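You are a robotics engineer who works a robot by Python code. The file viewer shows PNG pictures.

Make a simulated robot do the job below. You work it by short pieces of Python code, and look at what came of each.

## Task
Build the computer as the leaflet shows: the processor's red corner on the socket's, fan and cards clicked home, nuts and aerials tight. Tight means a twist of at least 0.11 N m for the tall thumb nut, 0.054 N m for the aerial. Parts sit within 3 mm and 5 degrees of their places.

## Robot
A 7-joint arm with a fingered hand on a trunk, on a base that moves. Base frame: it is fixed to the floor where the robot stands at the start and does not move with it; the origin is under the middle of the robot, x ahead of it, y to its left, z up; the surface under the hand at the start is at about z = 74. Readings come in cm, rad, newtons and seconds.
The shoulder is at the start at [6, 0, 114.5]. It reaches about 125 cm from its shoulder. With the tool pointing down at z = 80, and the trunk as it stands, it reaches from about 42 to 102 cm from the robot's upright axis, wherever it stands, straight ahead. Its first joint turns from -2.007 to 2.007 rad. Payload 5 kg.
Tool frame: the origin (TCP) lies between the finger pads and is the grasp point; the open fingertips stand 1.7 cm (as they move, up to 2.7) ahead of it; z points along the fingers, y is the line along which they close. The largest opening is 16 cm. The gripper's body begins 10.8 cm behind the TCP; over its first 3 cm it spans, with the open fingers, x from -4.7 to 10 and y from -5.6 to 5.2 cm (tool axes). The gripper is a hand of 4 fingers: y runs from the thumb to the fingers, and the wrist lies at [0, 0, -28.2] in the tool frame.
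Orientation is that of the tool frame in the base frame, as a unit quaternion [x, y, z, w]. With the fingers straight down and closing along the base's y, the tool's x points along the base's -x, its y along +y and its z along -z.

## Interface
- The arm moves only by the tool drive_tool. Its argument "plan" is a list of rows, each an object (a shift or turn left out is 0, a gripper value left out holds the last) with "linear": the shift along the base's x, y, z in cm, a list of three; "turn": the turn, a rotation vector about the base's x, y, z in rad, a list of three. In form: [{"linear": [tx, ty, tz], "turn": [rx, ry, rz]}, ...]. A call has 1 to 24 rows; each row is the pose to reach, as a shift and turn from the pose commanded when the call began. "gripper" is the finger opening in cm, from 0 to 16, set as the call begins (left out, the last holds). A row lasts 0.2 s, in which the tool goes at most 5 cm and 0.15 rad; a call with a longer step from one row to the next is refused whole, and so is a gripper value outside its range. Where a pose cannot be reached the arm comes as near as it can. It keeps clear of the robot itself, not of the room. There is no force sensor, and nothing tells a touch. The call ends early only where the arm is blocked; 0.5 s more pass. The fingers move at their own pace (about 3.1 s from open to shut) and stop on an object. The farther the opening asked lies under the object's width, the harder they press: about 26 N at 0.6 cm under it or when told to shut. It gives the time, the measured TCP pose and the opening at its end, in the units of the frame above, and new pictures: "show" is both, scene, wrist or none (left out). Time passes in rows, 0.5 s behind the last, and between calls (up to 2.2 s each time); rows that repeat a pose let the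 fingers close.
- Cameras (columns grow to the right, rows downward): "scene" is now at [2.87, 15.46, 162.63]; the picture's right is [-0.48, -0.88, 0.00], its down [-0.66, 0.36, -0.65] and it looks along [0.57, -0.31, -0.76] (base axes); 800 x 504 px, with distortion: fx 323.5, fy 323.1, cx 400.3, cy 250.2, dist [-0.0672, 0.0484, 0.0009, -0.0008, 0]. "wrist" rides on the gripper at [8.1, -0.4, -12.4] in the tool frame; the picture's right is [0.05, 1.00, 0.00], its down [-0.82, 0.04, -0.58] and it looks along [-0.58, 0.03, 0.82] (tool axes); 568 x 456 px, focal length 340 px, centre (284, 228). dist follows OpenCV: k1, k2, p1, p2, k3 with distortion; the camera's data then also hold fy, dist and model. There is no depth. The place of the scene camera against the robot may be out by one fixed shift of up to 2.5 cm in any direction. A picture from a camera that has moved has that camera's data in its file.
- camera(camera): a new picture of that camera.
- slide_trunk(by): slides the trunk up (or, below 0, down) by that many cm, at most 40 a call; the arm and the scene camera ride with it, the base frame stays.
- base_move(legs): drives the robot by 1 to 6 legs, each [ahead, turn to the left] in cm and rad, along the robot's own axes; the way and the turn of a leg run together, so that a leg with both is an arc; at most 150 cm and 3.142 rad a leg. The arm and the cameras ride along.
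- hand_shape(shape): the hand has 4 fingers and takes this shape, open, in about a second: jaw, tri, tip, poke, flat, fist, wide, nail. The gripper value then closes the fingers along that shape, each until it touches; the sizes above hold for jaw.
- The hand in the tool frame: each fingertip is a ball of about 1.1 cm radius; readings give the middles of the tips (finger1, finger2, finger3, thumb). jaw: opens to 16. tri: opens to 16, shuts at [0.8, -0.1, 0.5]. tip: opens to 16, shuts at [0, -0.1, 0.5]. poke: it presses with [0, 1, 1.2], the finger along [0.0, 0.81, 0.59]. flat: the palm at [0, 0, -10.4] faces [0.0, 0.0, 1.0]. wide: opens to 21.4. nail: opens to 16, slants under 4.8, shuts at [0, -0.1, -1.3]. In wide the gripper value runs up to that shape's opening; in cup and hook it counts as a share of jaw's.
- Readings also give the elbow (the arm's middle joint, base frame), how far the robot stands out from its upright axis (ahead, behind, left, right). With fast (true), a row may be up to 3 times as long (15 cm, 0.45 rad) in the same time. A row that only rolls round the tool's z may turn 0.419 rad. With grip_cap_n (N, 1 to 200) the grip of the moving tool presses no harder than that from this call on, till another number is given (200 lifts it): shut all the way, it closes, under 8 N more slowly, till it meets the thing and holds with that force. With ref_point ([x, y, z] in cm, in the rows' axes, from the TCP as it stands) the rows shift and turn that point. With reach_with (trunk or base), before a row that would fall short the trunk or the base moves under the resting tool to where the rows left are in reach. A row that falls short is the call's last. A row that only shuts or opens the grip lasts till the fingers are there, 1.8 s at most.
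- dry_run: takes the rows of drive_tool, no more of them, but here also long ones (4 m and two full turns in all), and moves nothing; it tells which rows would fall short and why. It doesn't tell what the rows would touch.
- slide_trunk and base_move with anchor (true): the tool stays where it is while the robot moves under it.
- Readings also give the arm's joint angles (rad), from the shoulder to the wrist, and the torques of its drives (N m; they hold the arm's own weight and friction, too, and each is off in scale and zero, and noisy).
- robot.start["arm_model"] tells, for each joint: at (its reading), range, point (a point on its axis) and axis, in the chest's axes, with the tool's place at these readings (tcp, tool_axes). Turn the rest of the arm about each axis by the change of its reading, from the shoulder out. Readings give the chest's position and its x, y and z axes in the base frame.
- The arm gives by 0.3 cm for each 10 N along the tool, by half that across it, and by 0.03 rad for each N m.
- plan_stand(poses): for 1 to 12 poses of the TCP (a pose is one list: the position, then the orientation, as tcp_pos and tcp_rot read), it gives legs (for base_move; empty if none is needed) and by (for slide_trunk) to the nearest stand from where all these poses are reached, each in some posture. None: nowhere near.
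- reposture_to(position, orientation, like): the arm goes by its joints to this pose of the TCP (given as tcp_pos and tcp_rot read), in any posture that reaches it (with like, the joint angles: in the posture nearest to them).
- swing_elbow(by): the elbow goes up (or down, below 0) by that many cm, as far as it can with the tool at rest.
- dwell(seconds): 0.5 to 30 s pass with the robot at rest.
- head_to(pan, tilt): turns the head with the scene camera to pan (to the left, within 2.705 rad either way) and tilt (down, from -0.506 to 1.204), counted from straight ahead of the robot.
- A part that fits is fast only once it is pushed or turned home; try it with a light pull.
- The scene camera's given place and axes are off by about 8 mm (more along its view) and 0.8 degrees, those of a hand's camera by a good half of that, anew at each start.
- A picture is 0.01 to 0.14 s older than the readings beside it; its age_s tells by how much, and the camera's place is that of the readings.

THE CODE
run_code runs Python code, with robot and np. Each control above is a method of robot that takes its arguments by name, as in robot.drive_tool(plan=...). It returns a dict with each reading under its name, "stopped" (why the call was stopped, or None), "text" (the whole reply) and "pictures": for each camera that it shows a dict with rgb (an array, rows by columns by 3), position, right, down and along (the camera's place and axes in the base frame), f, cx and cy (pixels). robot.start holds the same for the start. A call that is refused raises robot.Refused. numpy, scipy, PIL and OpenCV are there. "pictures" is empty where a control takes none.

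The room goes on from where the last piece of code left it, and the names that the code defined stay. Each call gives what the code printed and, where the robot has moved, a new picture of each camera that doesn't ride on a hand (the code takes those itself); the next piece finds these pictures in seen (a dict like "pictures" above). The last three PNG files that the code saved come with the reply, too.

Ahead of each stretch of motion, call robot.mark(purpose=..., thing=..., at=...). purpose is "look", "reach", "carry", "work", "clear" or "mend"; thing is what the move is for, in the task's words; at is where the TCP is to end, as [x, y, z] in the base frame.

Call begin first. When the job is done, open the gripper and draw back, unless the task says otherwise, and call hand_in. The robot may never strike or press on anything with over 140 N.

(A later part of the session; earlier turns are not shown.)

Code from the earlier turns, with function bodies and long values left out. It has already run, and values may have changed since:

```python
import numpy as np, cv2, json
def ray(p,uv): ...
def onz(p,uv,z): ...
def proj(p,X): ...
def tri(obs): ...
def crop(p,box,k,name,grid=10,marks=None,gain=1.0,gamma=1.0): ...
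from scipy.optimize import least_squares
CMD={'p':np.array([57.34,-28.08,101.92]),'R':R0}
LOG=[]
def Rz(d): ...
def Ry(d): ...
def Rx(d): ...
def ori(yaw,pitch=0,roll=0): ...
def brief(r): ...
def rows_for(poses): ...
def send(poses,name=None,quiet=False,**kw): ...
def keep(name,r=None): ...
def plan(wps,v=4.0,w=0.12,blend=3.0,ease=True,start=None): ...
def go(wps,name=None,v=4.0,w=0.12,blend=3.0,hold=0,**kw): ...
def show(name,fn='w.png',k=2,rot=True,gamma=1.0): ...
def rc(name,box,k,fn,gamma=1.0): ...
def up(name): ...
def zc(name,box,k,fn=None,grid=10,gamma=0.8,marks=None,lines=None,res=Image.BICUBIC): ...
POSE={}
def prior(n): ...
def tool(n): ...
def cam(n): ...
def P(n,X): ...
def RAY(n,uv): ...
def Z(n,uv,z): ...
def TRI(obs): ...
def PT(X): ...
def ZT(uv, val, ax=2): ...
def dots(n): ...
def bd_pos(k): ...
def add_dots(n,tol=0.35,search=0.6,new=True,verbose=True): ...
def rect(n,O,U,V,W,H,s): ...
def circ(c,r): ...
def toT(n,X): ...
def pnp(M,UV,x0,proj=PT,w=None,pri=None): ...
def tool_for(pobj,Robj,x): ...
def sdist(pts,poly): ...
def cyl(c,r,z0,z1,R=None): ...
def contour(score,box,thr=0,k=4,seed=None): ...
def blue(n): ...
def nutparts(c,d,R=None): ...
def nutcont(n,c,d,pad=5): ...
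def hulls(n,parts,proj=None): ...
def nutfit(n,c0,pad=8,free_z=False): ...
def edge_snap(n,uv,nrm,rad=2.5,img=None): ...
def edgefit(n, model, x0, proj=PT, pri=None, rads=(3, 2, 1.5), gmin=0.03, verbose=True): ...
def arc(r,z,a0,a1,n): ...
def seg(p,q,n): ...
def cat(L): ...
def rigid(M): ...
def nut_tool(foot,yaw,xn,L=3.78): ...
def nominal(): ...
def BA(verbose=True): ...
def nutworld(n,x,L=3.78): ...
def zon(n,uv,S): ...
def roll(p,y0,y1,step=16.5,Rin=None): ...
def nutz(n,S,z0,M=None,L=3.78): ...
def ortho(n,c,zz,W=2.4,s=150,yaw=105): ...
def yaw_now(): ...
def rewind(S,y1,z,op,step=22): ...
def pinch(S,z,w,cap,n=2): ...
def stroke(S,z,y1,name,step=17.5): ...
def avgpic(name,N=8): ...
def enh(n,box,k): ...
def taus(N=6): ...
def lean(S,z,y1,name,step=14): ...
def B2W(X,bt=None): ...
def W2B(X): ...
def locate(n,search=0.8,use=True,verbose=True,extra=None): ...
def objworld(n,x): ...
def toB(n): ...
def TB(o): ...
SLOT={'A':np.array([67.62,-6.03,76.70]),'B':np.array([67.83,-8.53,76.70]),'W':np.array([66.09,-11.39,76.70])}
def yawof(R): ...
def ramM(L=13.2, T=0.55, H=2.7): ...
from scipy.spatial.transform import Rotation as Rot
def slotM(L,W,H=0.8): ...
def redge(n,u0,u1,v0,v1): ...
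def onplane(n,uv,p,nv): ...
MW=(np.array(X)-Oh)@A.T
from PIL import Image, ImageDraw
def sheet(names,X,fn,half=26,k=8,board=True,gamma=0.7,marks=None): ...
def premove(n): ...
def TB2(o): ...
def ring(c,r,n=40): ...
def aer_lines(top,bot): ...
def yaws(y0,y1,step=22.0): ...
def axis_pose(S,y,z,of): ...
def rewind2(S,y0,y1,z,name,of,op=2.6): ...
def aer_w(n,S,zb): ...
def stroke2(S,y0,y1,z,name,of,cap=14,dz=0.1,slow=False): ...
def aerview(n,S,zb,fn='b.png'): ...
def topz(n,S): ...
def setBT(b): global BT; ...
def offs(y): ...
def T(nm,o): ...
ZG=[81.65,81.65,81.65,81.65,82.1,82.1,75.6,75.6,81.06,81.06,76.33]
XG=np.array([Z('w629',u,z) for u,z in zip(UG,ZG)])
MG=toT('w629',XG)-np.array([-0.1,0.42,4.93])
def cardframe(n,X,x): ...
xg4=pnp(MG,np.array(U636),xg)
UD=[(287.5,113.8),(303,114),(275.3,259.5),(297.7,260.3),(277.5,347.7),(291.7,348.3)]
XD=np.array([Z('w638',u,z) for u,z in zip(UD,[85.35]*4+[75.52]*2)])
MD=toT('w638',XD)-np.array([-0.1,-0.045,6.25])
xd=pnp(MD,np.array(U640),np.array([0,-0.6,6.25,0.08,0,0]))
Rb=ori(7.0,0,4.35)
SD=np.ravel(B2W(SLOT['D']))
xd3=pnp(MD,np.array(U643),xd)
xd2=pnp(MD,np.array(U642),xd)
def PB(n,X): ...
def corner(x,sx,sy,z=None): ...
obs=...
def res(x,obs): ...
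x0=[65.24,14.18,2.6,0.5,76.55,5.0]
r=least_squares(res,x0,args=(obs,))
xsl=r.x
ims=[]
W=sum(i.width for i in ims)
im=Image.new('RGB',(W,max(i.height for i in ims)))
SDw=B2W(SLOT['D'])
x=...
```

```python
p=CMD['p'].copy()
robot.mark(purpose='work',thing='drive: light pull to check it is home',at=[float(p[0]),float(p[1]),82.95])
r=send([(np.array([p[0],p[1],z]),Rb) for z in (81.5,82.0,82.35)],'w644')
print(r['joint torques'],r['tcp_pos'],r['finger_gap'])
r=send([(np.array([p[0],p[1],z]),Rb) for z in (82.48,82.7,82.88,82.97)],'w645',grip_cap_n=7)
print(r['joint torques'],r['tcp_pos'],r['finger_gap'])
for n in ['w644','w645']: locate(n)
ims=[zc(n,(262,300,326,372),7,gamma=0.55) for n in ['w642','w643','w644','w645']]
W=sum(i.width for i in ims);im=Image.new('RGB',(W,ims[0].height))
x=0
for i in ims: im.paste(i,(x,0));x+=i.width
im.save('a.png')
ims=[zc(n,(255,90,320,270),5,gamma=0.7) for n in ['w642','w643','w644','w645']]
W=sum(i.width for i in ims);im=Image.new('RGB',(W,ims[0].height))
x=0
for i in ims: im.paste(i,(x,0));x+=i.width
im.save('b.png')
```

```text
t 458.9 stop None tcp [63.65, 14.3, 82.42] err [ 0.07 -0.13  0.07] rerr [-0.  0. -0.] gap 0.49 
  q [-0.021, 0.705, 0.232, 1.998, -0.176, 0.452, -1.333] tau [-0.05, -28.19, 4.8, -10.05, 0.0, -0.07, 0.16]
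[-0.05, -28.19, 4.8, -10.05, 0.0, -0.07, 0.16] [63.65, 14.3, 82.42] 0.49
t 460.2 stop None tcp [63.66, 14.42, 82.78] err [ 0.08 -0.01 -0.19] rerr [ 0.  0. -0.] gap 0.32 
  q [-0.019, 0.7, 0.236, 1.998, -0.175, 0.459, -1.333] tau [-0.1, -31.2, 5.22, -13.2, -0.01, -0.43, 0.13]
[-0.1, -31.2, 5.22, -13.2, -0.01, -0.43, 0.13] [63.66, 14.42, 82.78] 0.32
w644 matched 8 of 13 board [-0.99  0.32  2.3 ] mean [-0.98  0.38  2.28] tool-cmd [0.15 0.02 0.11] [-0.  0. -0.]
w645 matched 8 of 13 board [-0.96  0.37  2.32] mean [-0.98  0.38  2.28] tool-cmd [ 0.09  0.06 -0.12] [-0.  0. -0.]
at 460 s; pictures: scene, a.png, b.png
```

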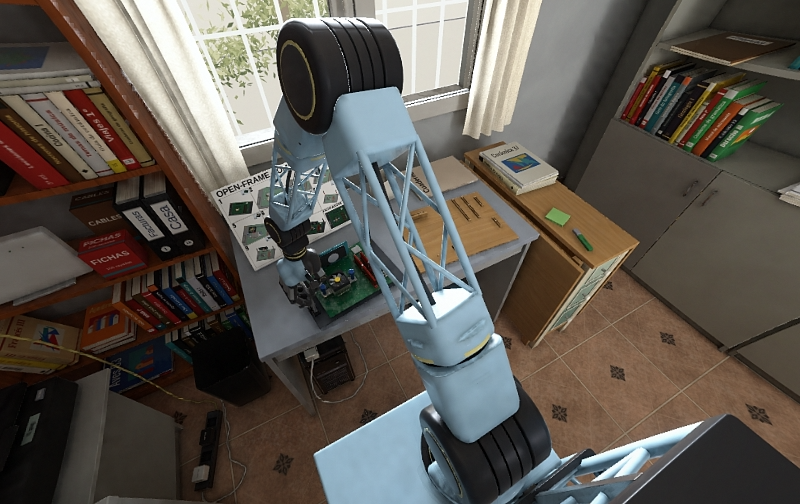

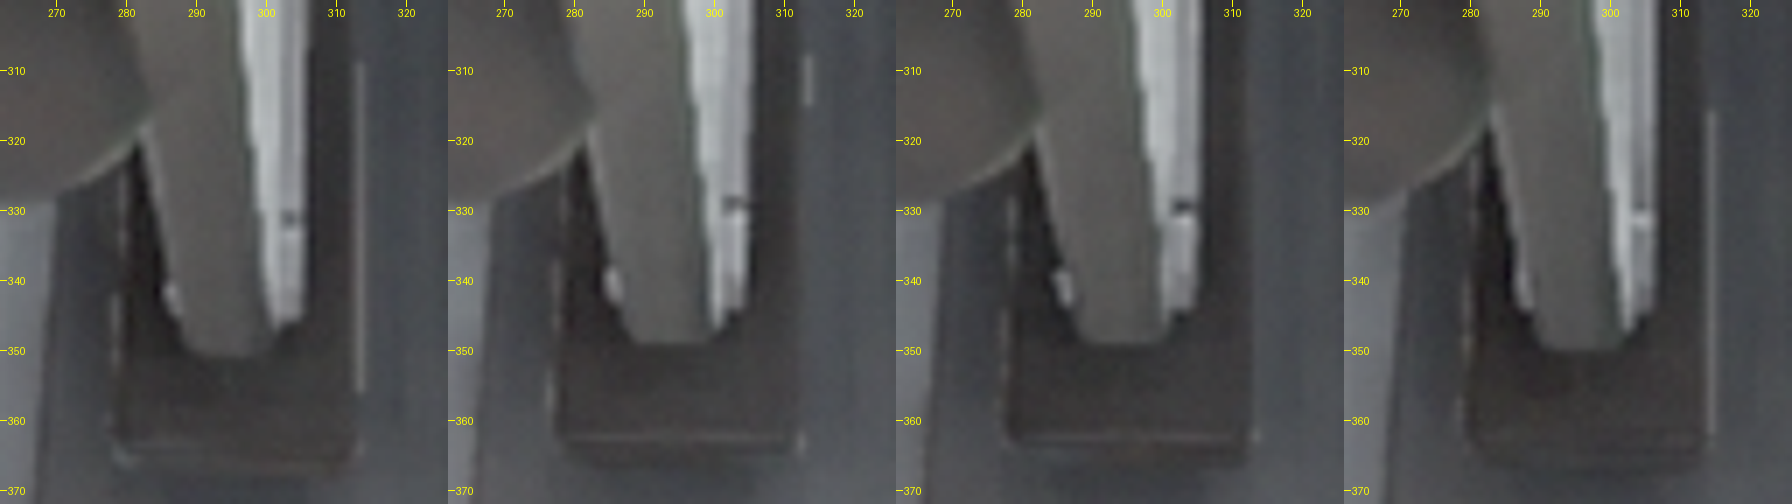

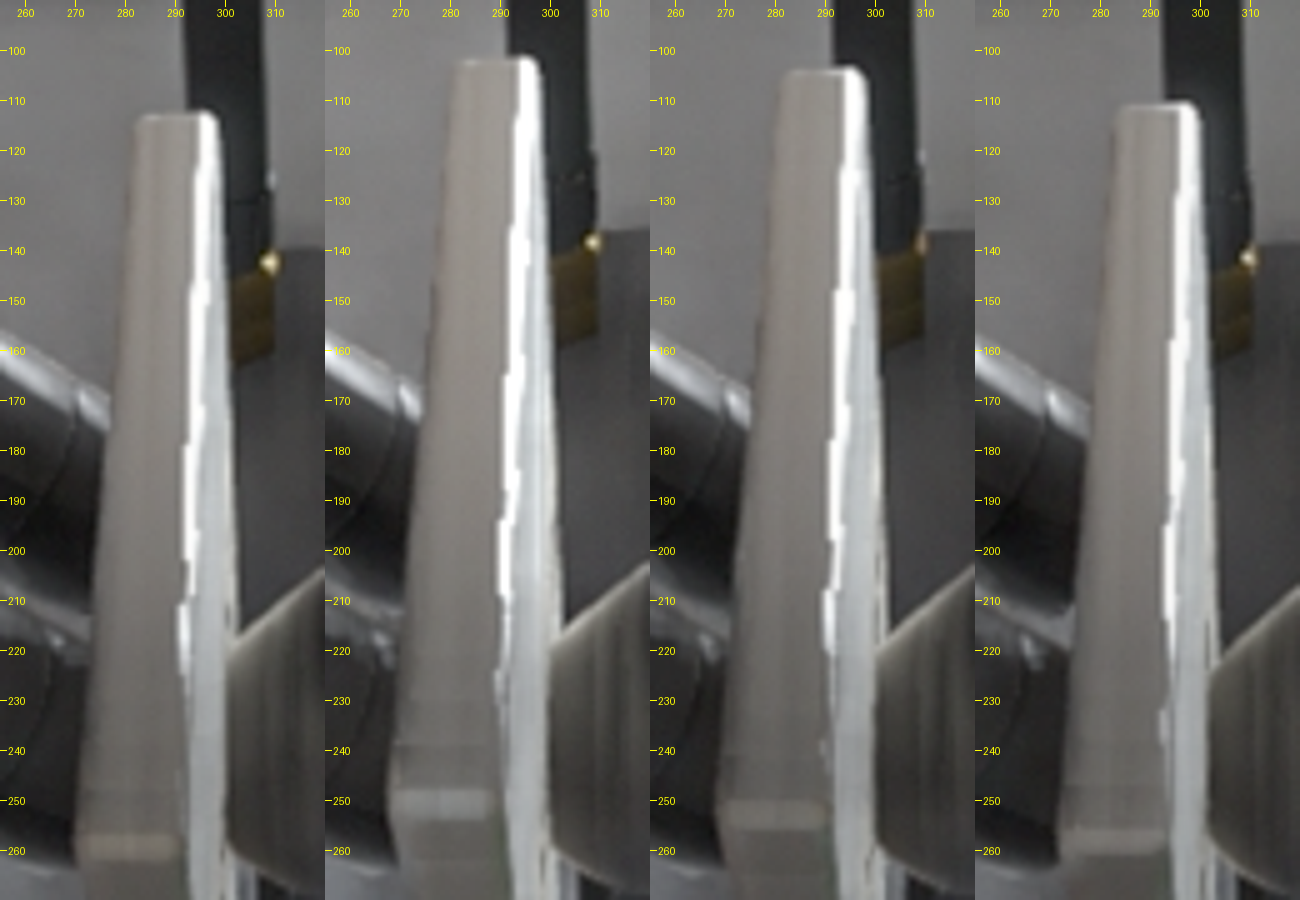

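```python
for l in LOG[-16:]:
    print(l['t'],np.round(l['cmd_p'],2),np.round(np.array(l['tcp_pos'])-l['cmd_p'],2),l['joint torques'],l['finger_gap'])
U645=[(282.8,110.5),(299.3,110.5),(271.0,258.3),(293.5,258.7),(289.2,350.0),(303,350.2)]
xd5=pnp(MD,U645,xd3)
print(cardframe('w645',SDw,xd5))
t,R=tool('w645');print(t+R.apply(Rot.from_rotvec(xd5[3:]).apply(MD)+xd5[:3]))
print(ZG, XG[:2])
zc('w645',(255,95,320,365),4,'a.png',gamma=0.7,marks=U645)
```

```text
431.0 [ 83.88 -35.34  80.35] [-0.05  0.19  0.03] [0.93, -40.63, -4.85, -17.39, -0.27, -0.35, 0.14] 1.48
435.4 [76.17  3.08 82.97] [0.08 0.12 0.05] [0.5, -34.37, -2.99, -14.99, -0.19, -0.67, 0.13] 1.41
436.3 [76.03  2.88 82.14] [-0.13  0.03  0.04] [-0.04, -34.03, -3.27, -14.61, -0.24, -0.65, 0.19] 1.41
437.1 [76.    2.97 81.34] [ 0.14 -0.04  0.55] [0.14, -29.33, -1.79, -11.42, -0.18, -0.65, 0.1] 1.46
438.3 [75.94  3.02 80.09] [0.18 0.1  1.36] [0.32, -19.27, -0.87, -5.77, -0.24, -0.84, 0.12] 1.5
439.3 [75.97  3.02 81.42] [-0.06  0.02  0.17] [-0.79, -32.18, -1.81, -12.8, -0.2, 0.23, 0.16] 1.46
440.6 [75.97  3.02 82.07] [ 0.05  0.21 -0.15] [0.33, -37.6, -4.1, -16.48, -0.22, -0.28, 0.22] 1.25
443.1 [75.67  2.52 88.57] [0.02 0.08 0.26] [-0.11, -31.7, -2.78, -15.84, -0.2, -0.54, 0.21] 3.64
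447.6 [ 65.7  -62.33  81.8 ] [-0.11  0.14 -0.08] [0.44, -40.05, 2.47, -17.49, -0.28, -0.53, 0.21] 3.64
449.9 [ 65.78 -62.38  81.8 ] [0.02 0.05 0.1 ] [0.75, -40.4, 2.32, -19.04, -0.34, -0.7, 0.13] 0.43
455.2 [63.6  14.42 84.37] [0.05 0.01 0.2 ] [0.5, -28.77, 2.57, -12.44, -0.23, -0.66, 0.15] 0.44
456.3 [63.62 14.35 83.23] [ 0.05 -0.04  0.1 ] [0.12, -28.59, 2.85, -12.91, -0.26, -0.69, 0.18] 0.44
457.0 [63.61 14.41 82.45] [0.07 0.02 0.47] [-0.02, -24.6, 2.37, -10.97, -0.25, -1.03, 0.21] 0.45
458.2 [63.58 14.43 81.1 ] [ 0.06 -0.09  1.26] [-1.28, -15.96, 2.19, -5.92, -0.2, -1.33, 0.2] 0.57
458.9 [63.58 14.43 82.35] [ 0.07 -0.13  0.07] [-0.05, -28.19, 4.8, -10.05, 0.0, -0.07, 0.16] 0.49
460.2 [63.58 14.43 82.97] [ 0.08 -0.01 -0.19] [-0.1, -31.2, 5.22, -13.2, -0.01, -0.43, 0.13] 0.32
pos [ 0.05 -0.64  5.97] rot deg [ 4.3   0.23 -0.45] sd [0.02 0.02 0.02] [0.1  0.09 0.12] res 0.45
[-0.17 -0.02  0.13]
[[67.07 15.07 86.72]
 [67.19 14.43 86.72]
 [60.2  14.18 86.78]
 [60.3  13.51 86.78]
 [60.18 14.21 76.95]
 [60.29 13.45 76.95]]
[81.65, 81.65, 81.65, 81.65, 82.1, 82.1, 75.6, 75.6, 81.06, 81.06, 76.33] [[ 84.17 -42.64  81.65]
 [ 83.61 -42.61  81.65]]
at 460 s; pictures: a.png
```

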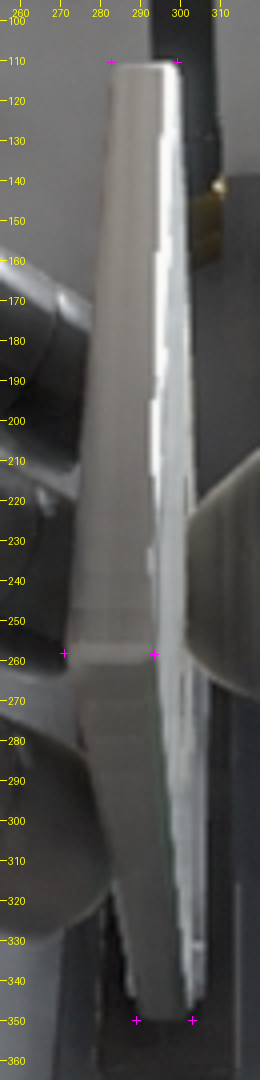

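```python
p=CMD['p'].copy()
pe=np.array([58.0,2.0,104.0]);Re=ori(7.0,0,0)
robot.mark(purpose='clear',thing='drive',at=[float(v) for v in pe])
path=[(np.array([p[0],p[1],82.9]),Rb)]*2
up_=plan([(np.array([p[0],p[1],91.0]),Rb)],v=2.5,start=(np.array([p[0],p[1],82.9]),Rb))
r=send(path+up_,'w646',gripper=3.6,grip_cap_n=200)
if not r['stopped']:
    r=go([(np.array([p[0]-0.5,p[1]-1,95.0]),Rb),(pe,Re)],'w647',v=4.0,gripper=14)
show('w646','a.png',k=2,gamma=0.7);show('w647','b.png',k=2,gamma=0.7)
```

```text
t 463.3 stop None tcp [63.75, 14.48, 91.29] err [0.17 0.05 0.29] rerr [-0.  0. -0.] gap 3.41 
  q [0.023, 0.565, 0.29, 1.995, -0.141, 0.599, -1.351] tau [0.16, -26.4, 3.58, -13.62, -0.13, -0.51, 0.23]
t 465.1 stop None tcp [58.04, 2.19, 104.21] err [0.04 0.19 0.21] rerr [ 0.  0. -0.] gap 13.04 
  q [0.227, 0.257, 0.304, 2.108, -0.105, 0.789, -1.553] tau [0.12, -19.54, 1.6, -16.28, -0.26, -0.52, 0.16]
at 465 s; pictures: scene, a.png, b.png
```

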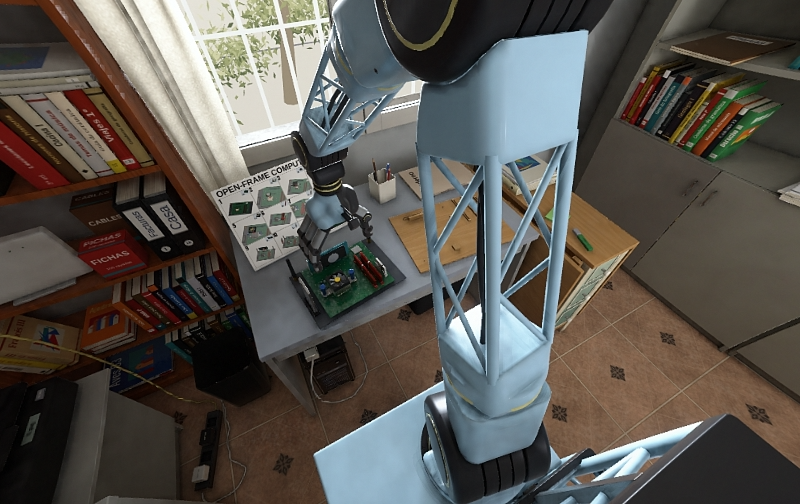

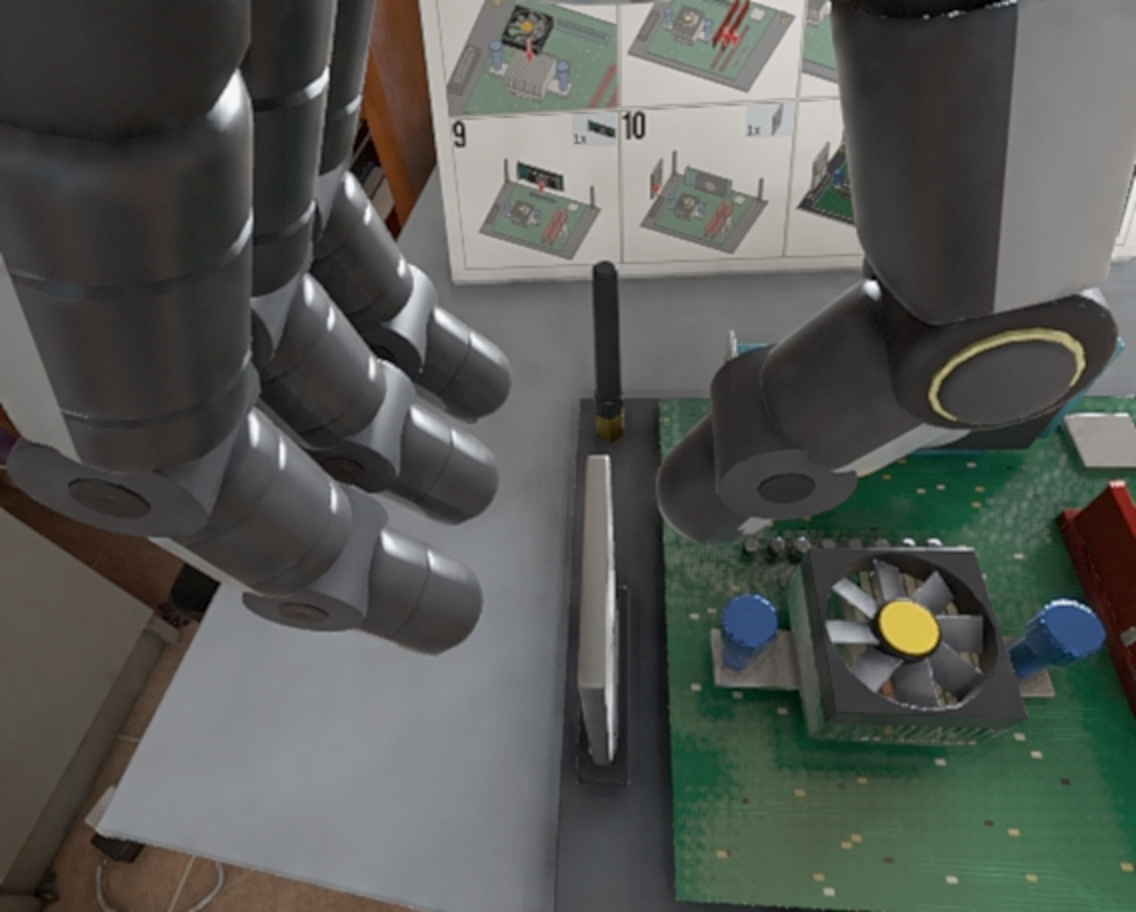

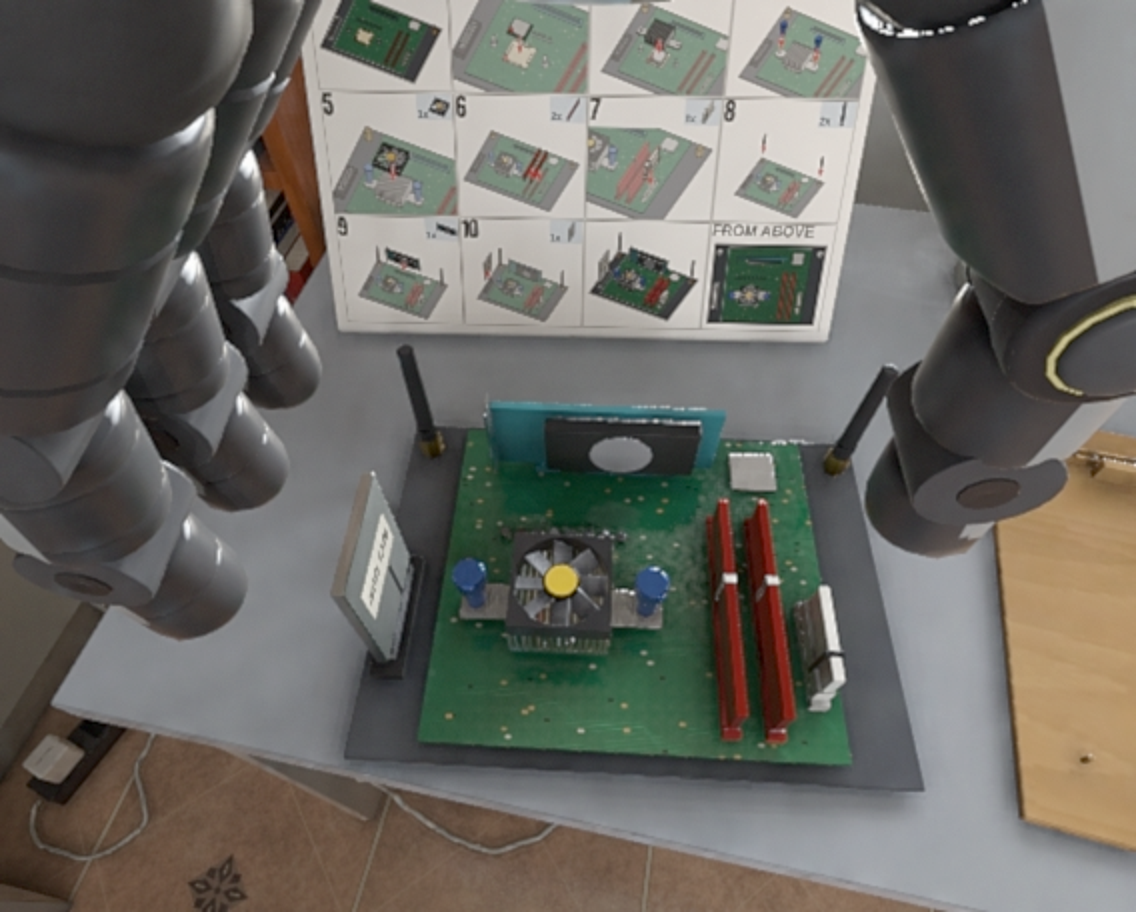

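```python
locate('w646');locate('w647')
r=robot.camera(camera='wrist')
zc('w647',(160,228,230,345),9,'a.png',gamma=0.7)
zc('w647',(170,165,470,400),4.5,'b.png',gamma=0.8,grid=0)
s_=robot.camera(camera='scene')['pictures']['scene']['rgb']
Image.fromarray(s_).crop((200,130,600,350)).resize((1600,880),Image.BICUBIC).save('c.png')
```

```text
w646 matched 15 of 17 board [-1.07  0.34  2.3 ] mean [-0.99  0.37  2.28] tool-cmd [0.18 0.14 0.22] [-0.  0. -0.]
w647 matched 27 of 32 board [-1.    0.38  2.29] mean [-0.99  0.37  2.28] tool-cmd [0.07 0.23 0.13] [ 0. -0. -0.]
at 465 s; pictures: a.png, b.png, c.png
```

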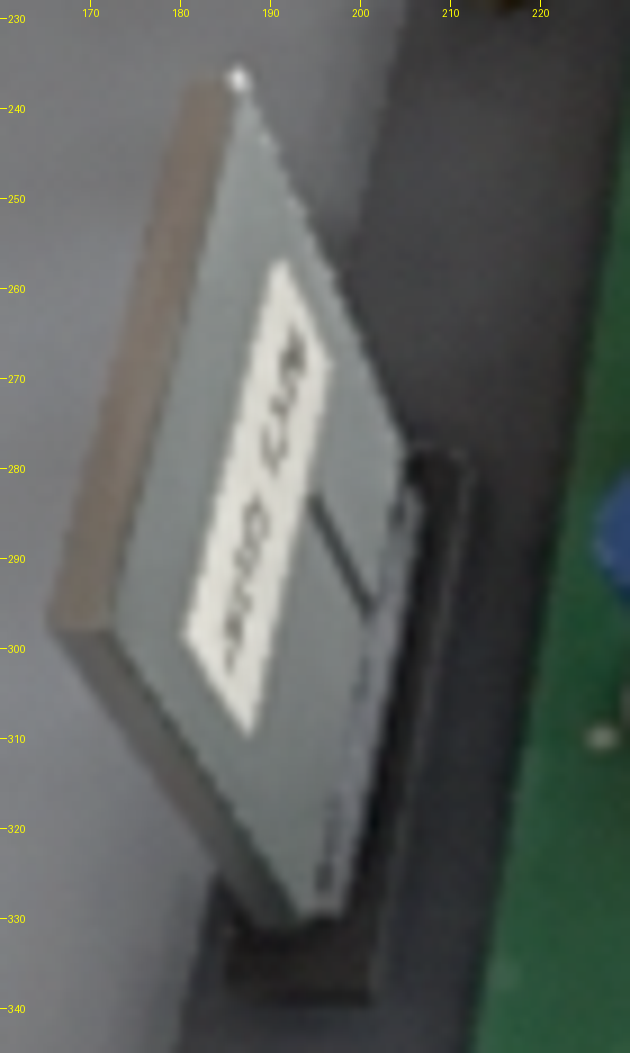

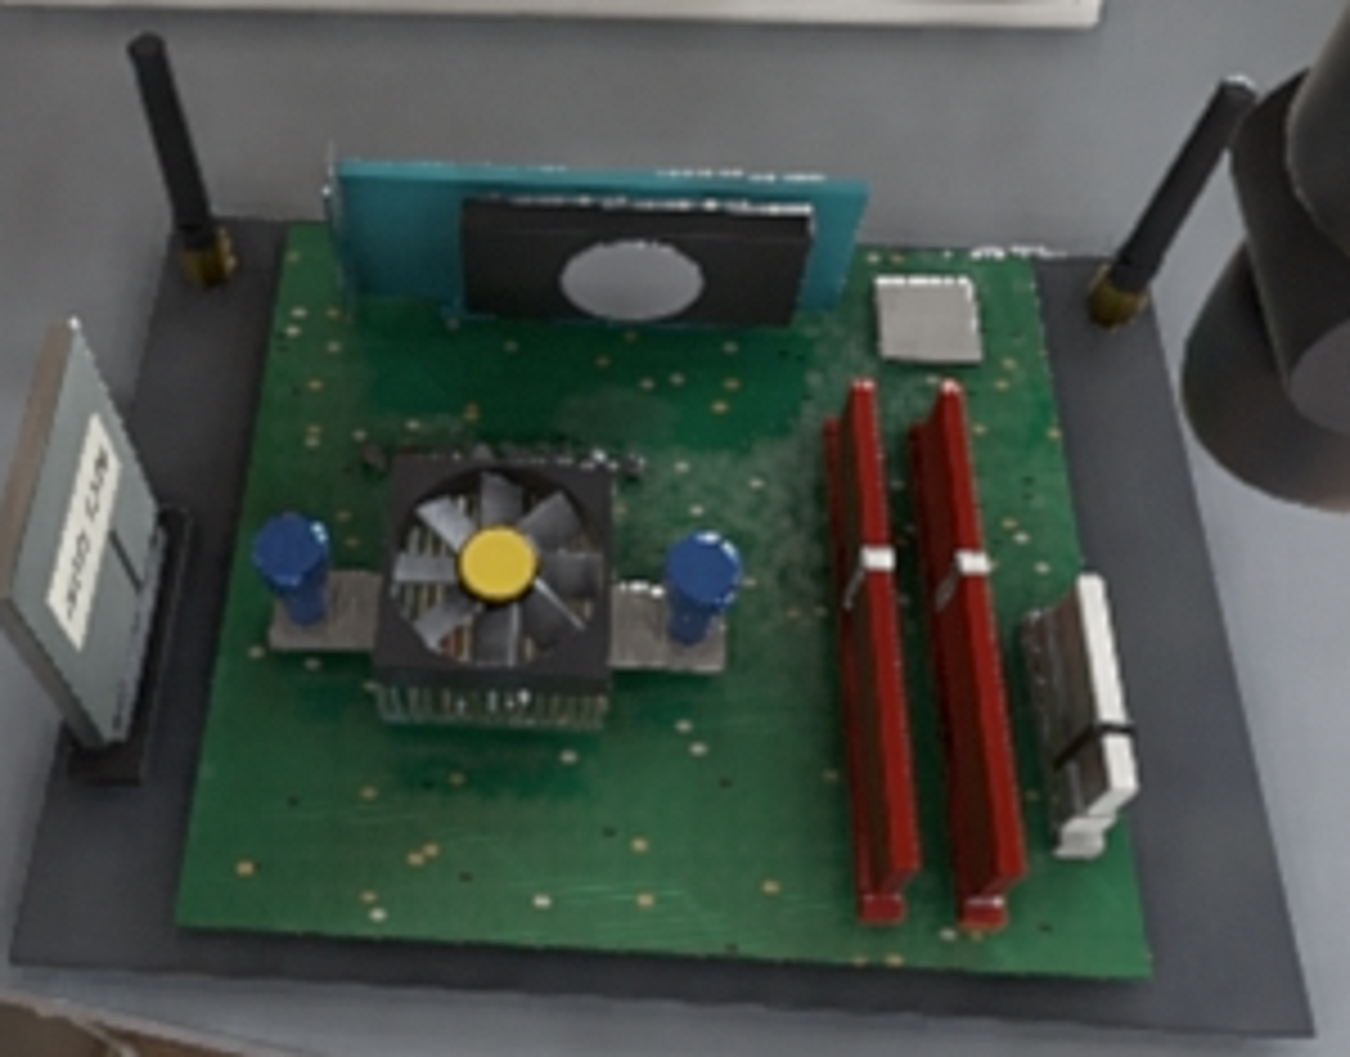

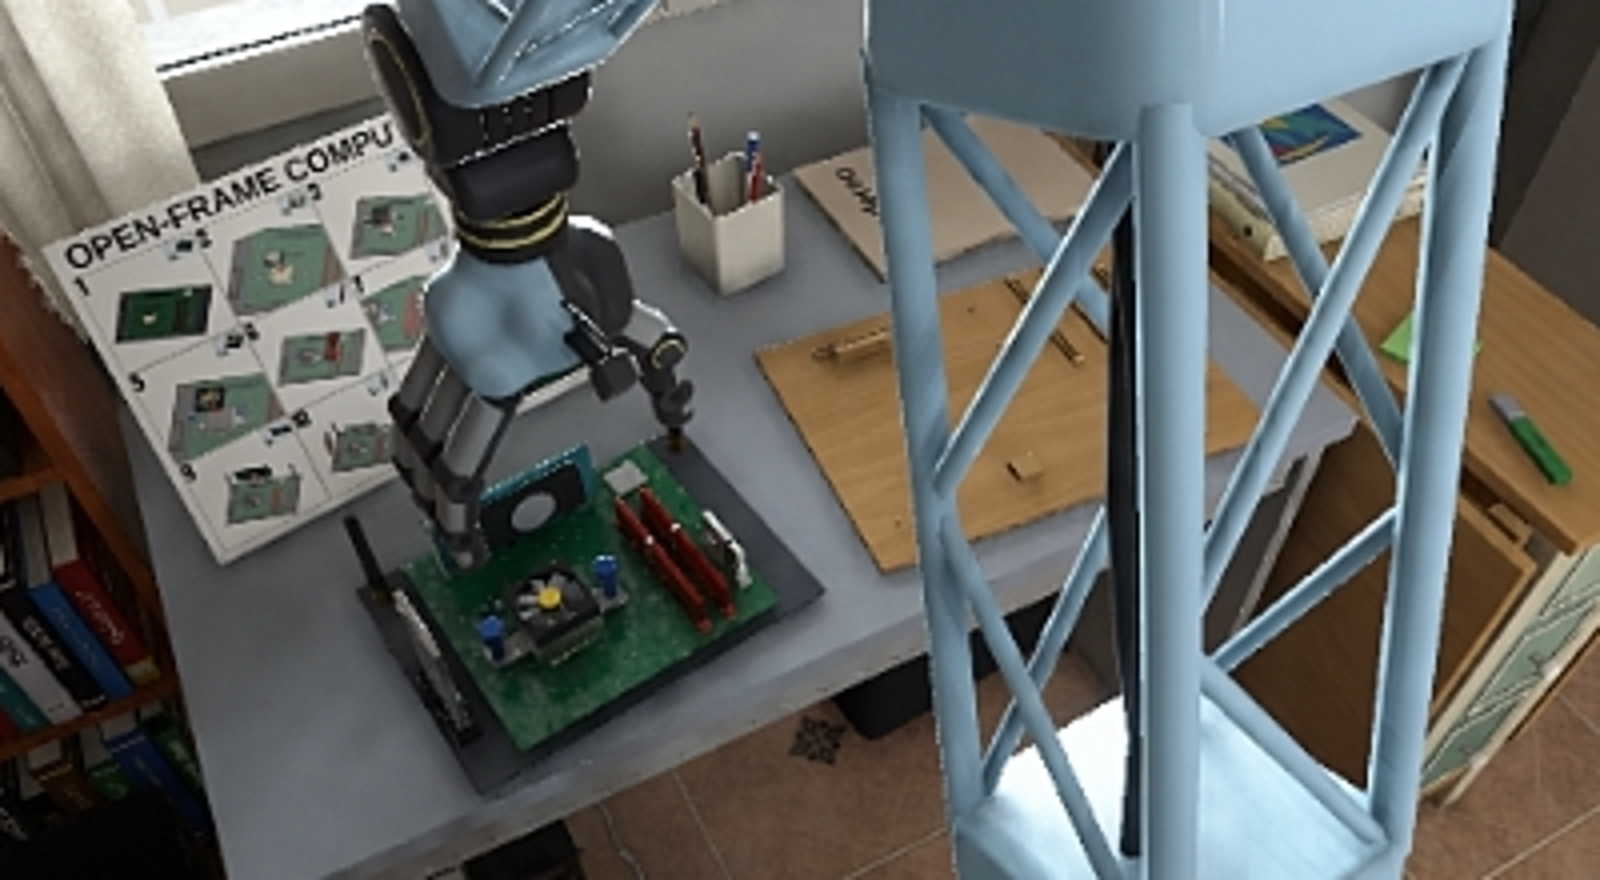

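```python
zc('w646',(275,220,330,400),5.5,'a.png',gamma=0.7)
t,R=tool('w645');Wd=t+R.apply(Rot.from_rotvec(xd5[3:]).apply(MD)+xd5[:3])
print(P('w646',Wd));print(P('w647',Wd))
cs=B2W([corner(xsl,*s) for s in [(1,1),(1,-1),(-1,-1),(-1,1),(1,1)]])
zc('w647',(160,228,230,345),9,'b.png',gamma=0.6,marks=P('w647',Wd),lines=[P('w647',cs)])
zc('w646',(275,220,330,400),5.5,'c.png',gamma=0.6,marks=P('w646',Wd))
```

```text
[[293.9  228.42]
 [304.5  228.04]
 [289.01 343.74]
 [302.69 343.87]
 [296.21 382.48]
 [306.73 382.7 ]]
[[180.71 236.15]
 [186.84 236.2 ]
 [163.92 297.81]
 [171.09 298.03]
 [187.7  331.14]
 [194.21 331.36]]
at 465 s; pictures: a.png, b.png, c.png
```

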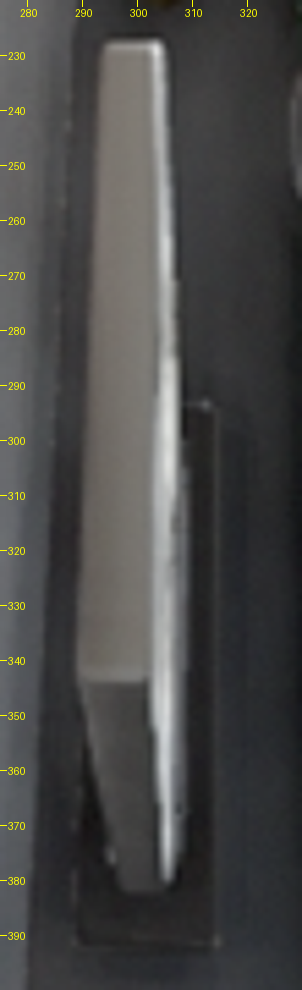

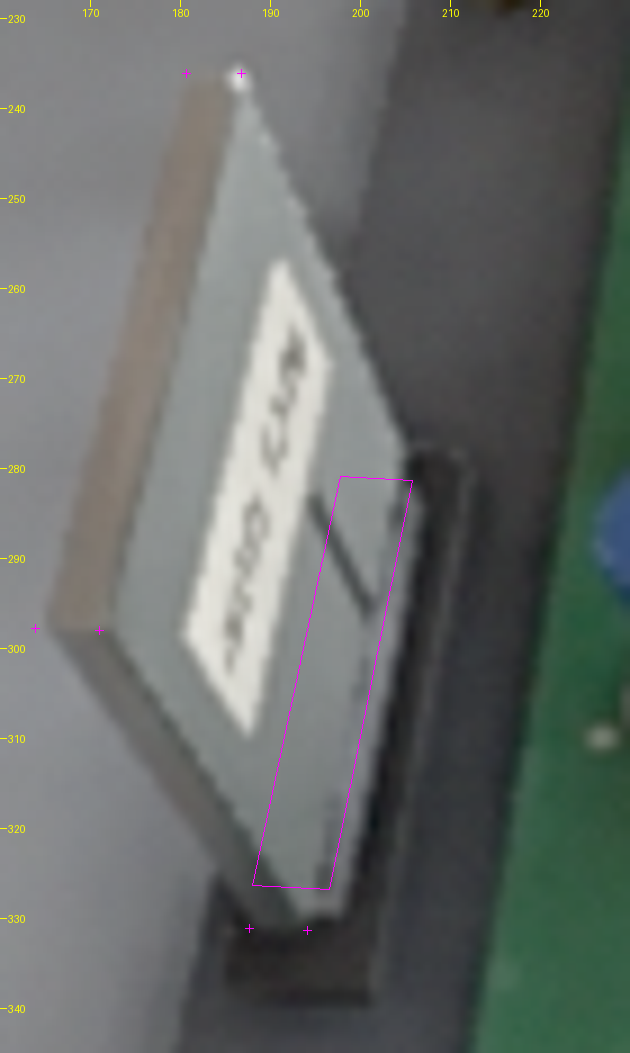

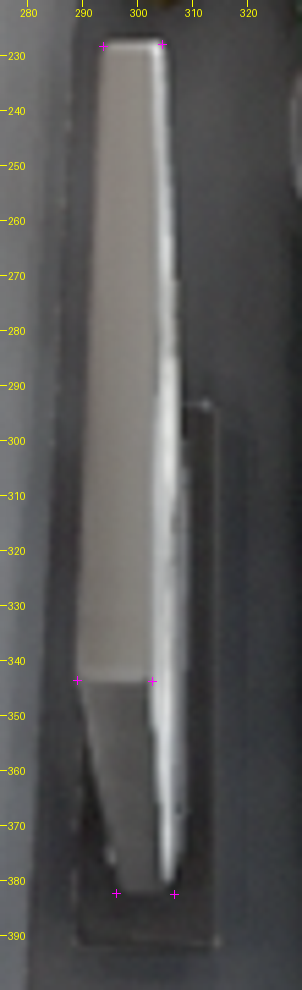

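Request:
hand_in()

```text
Handed in.
```

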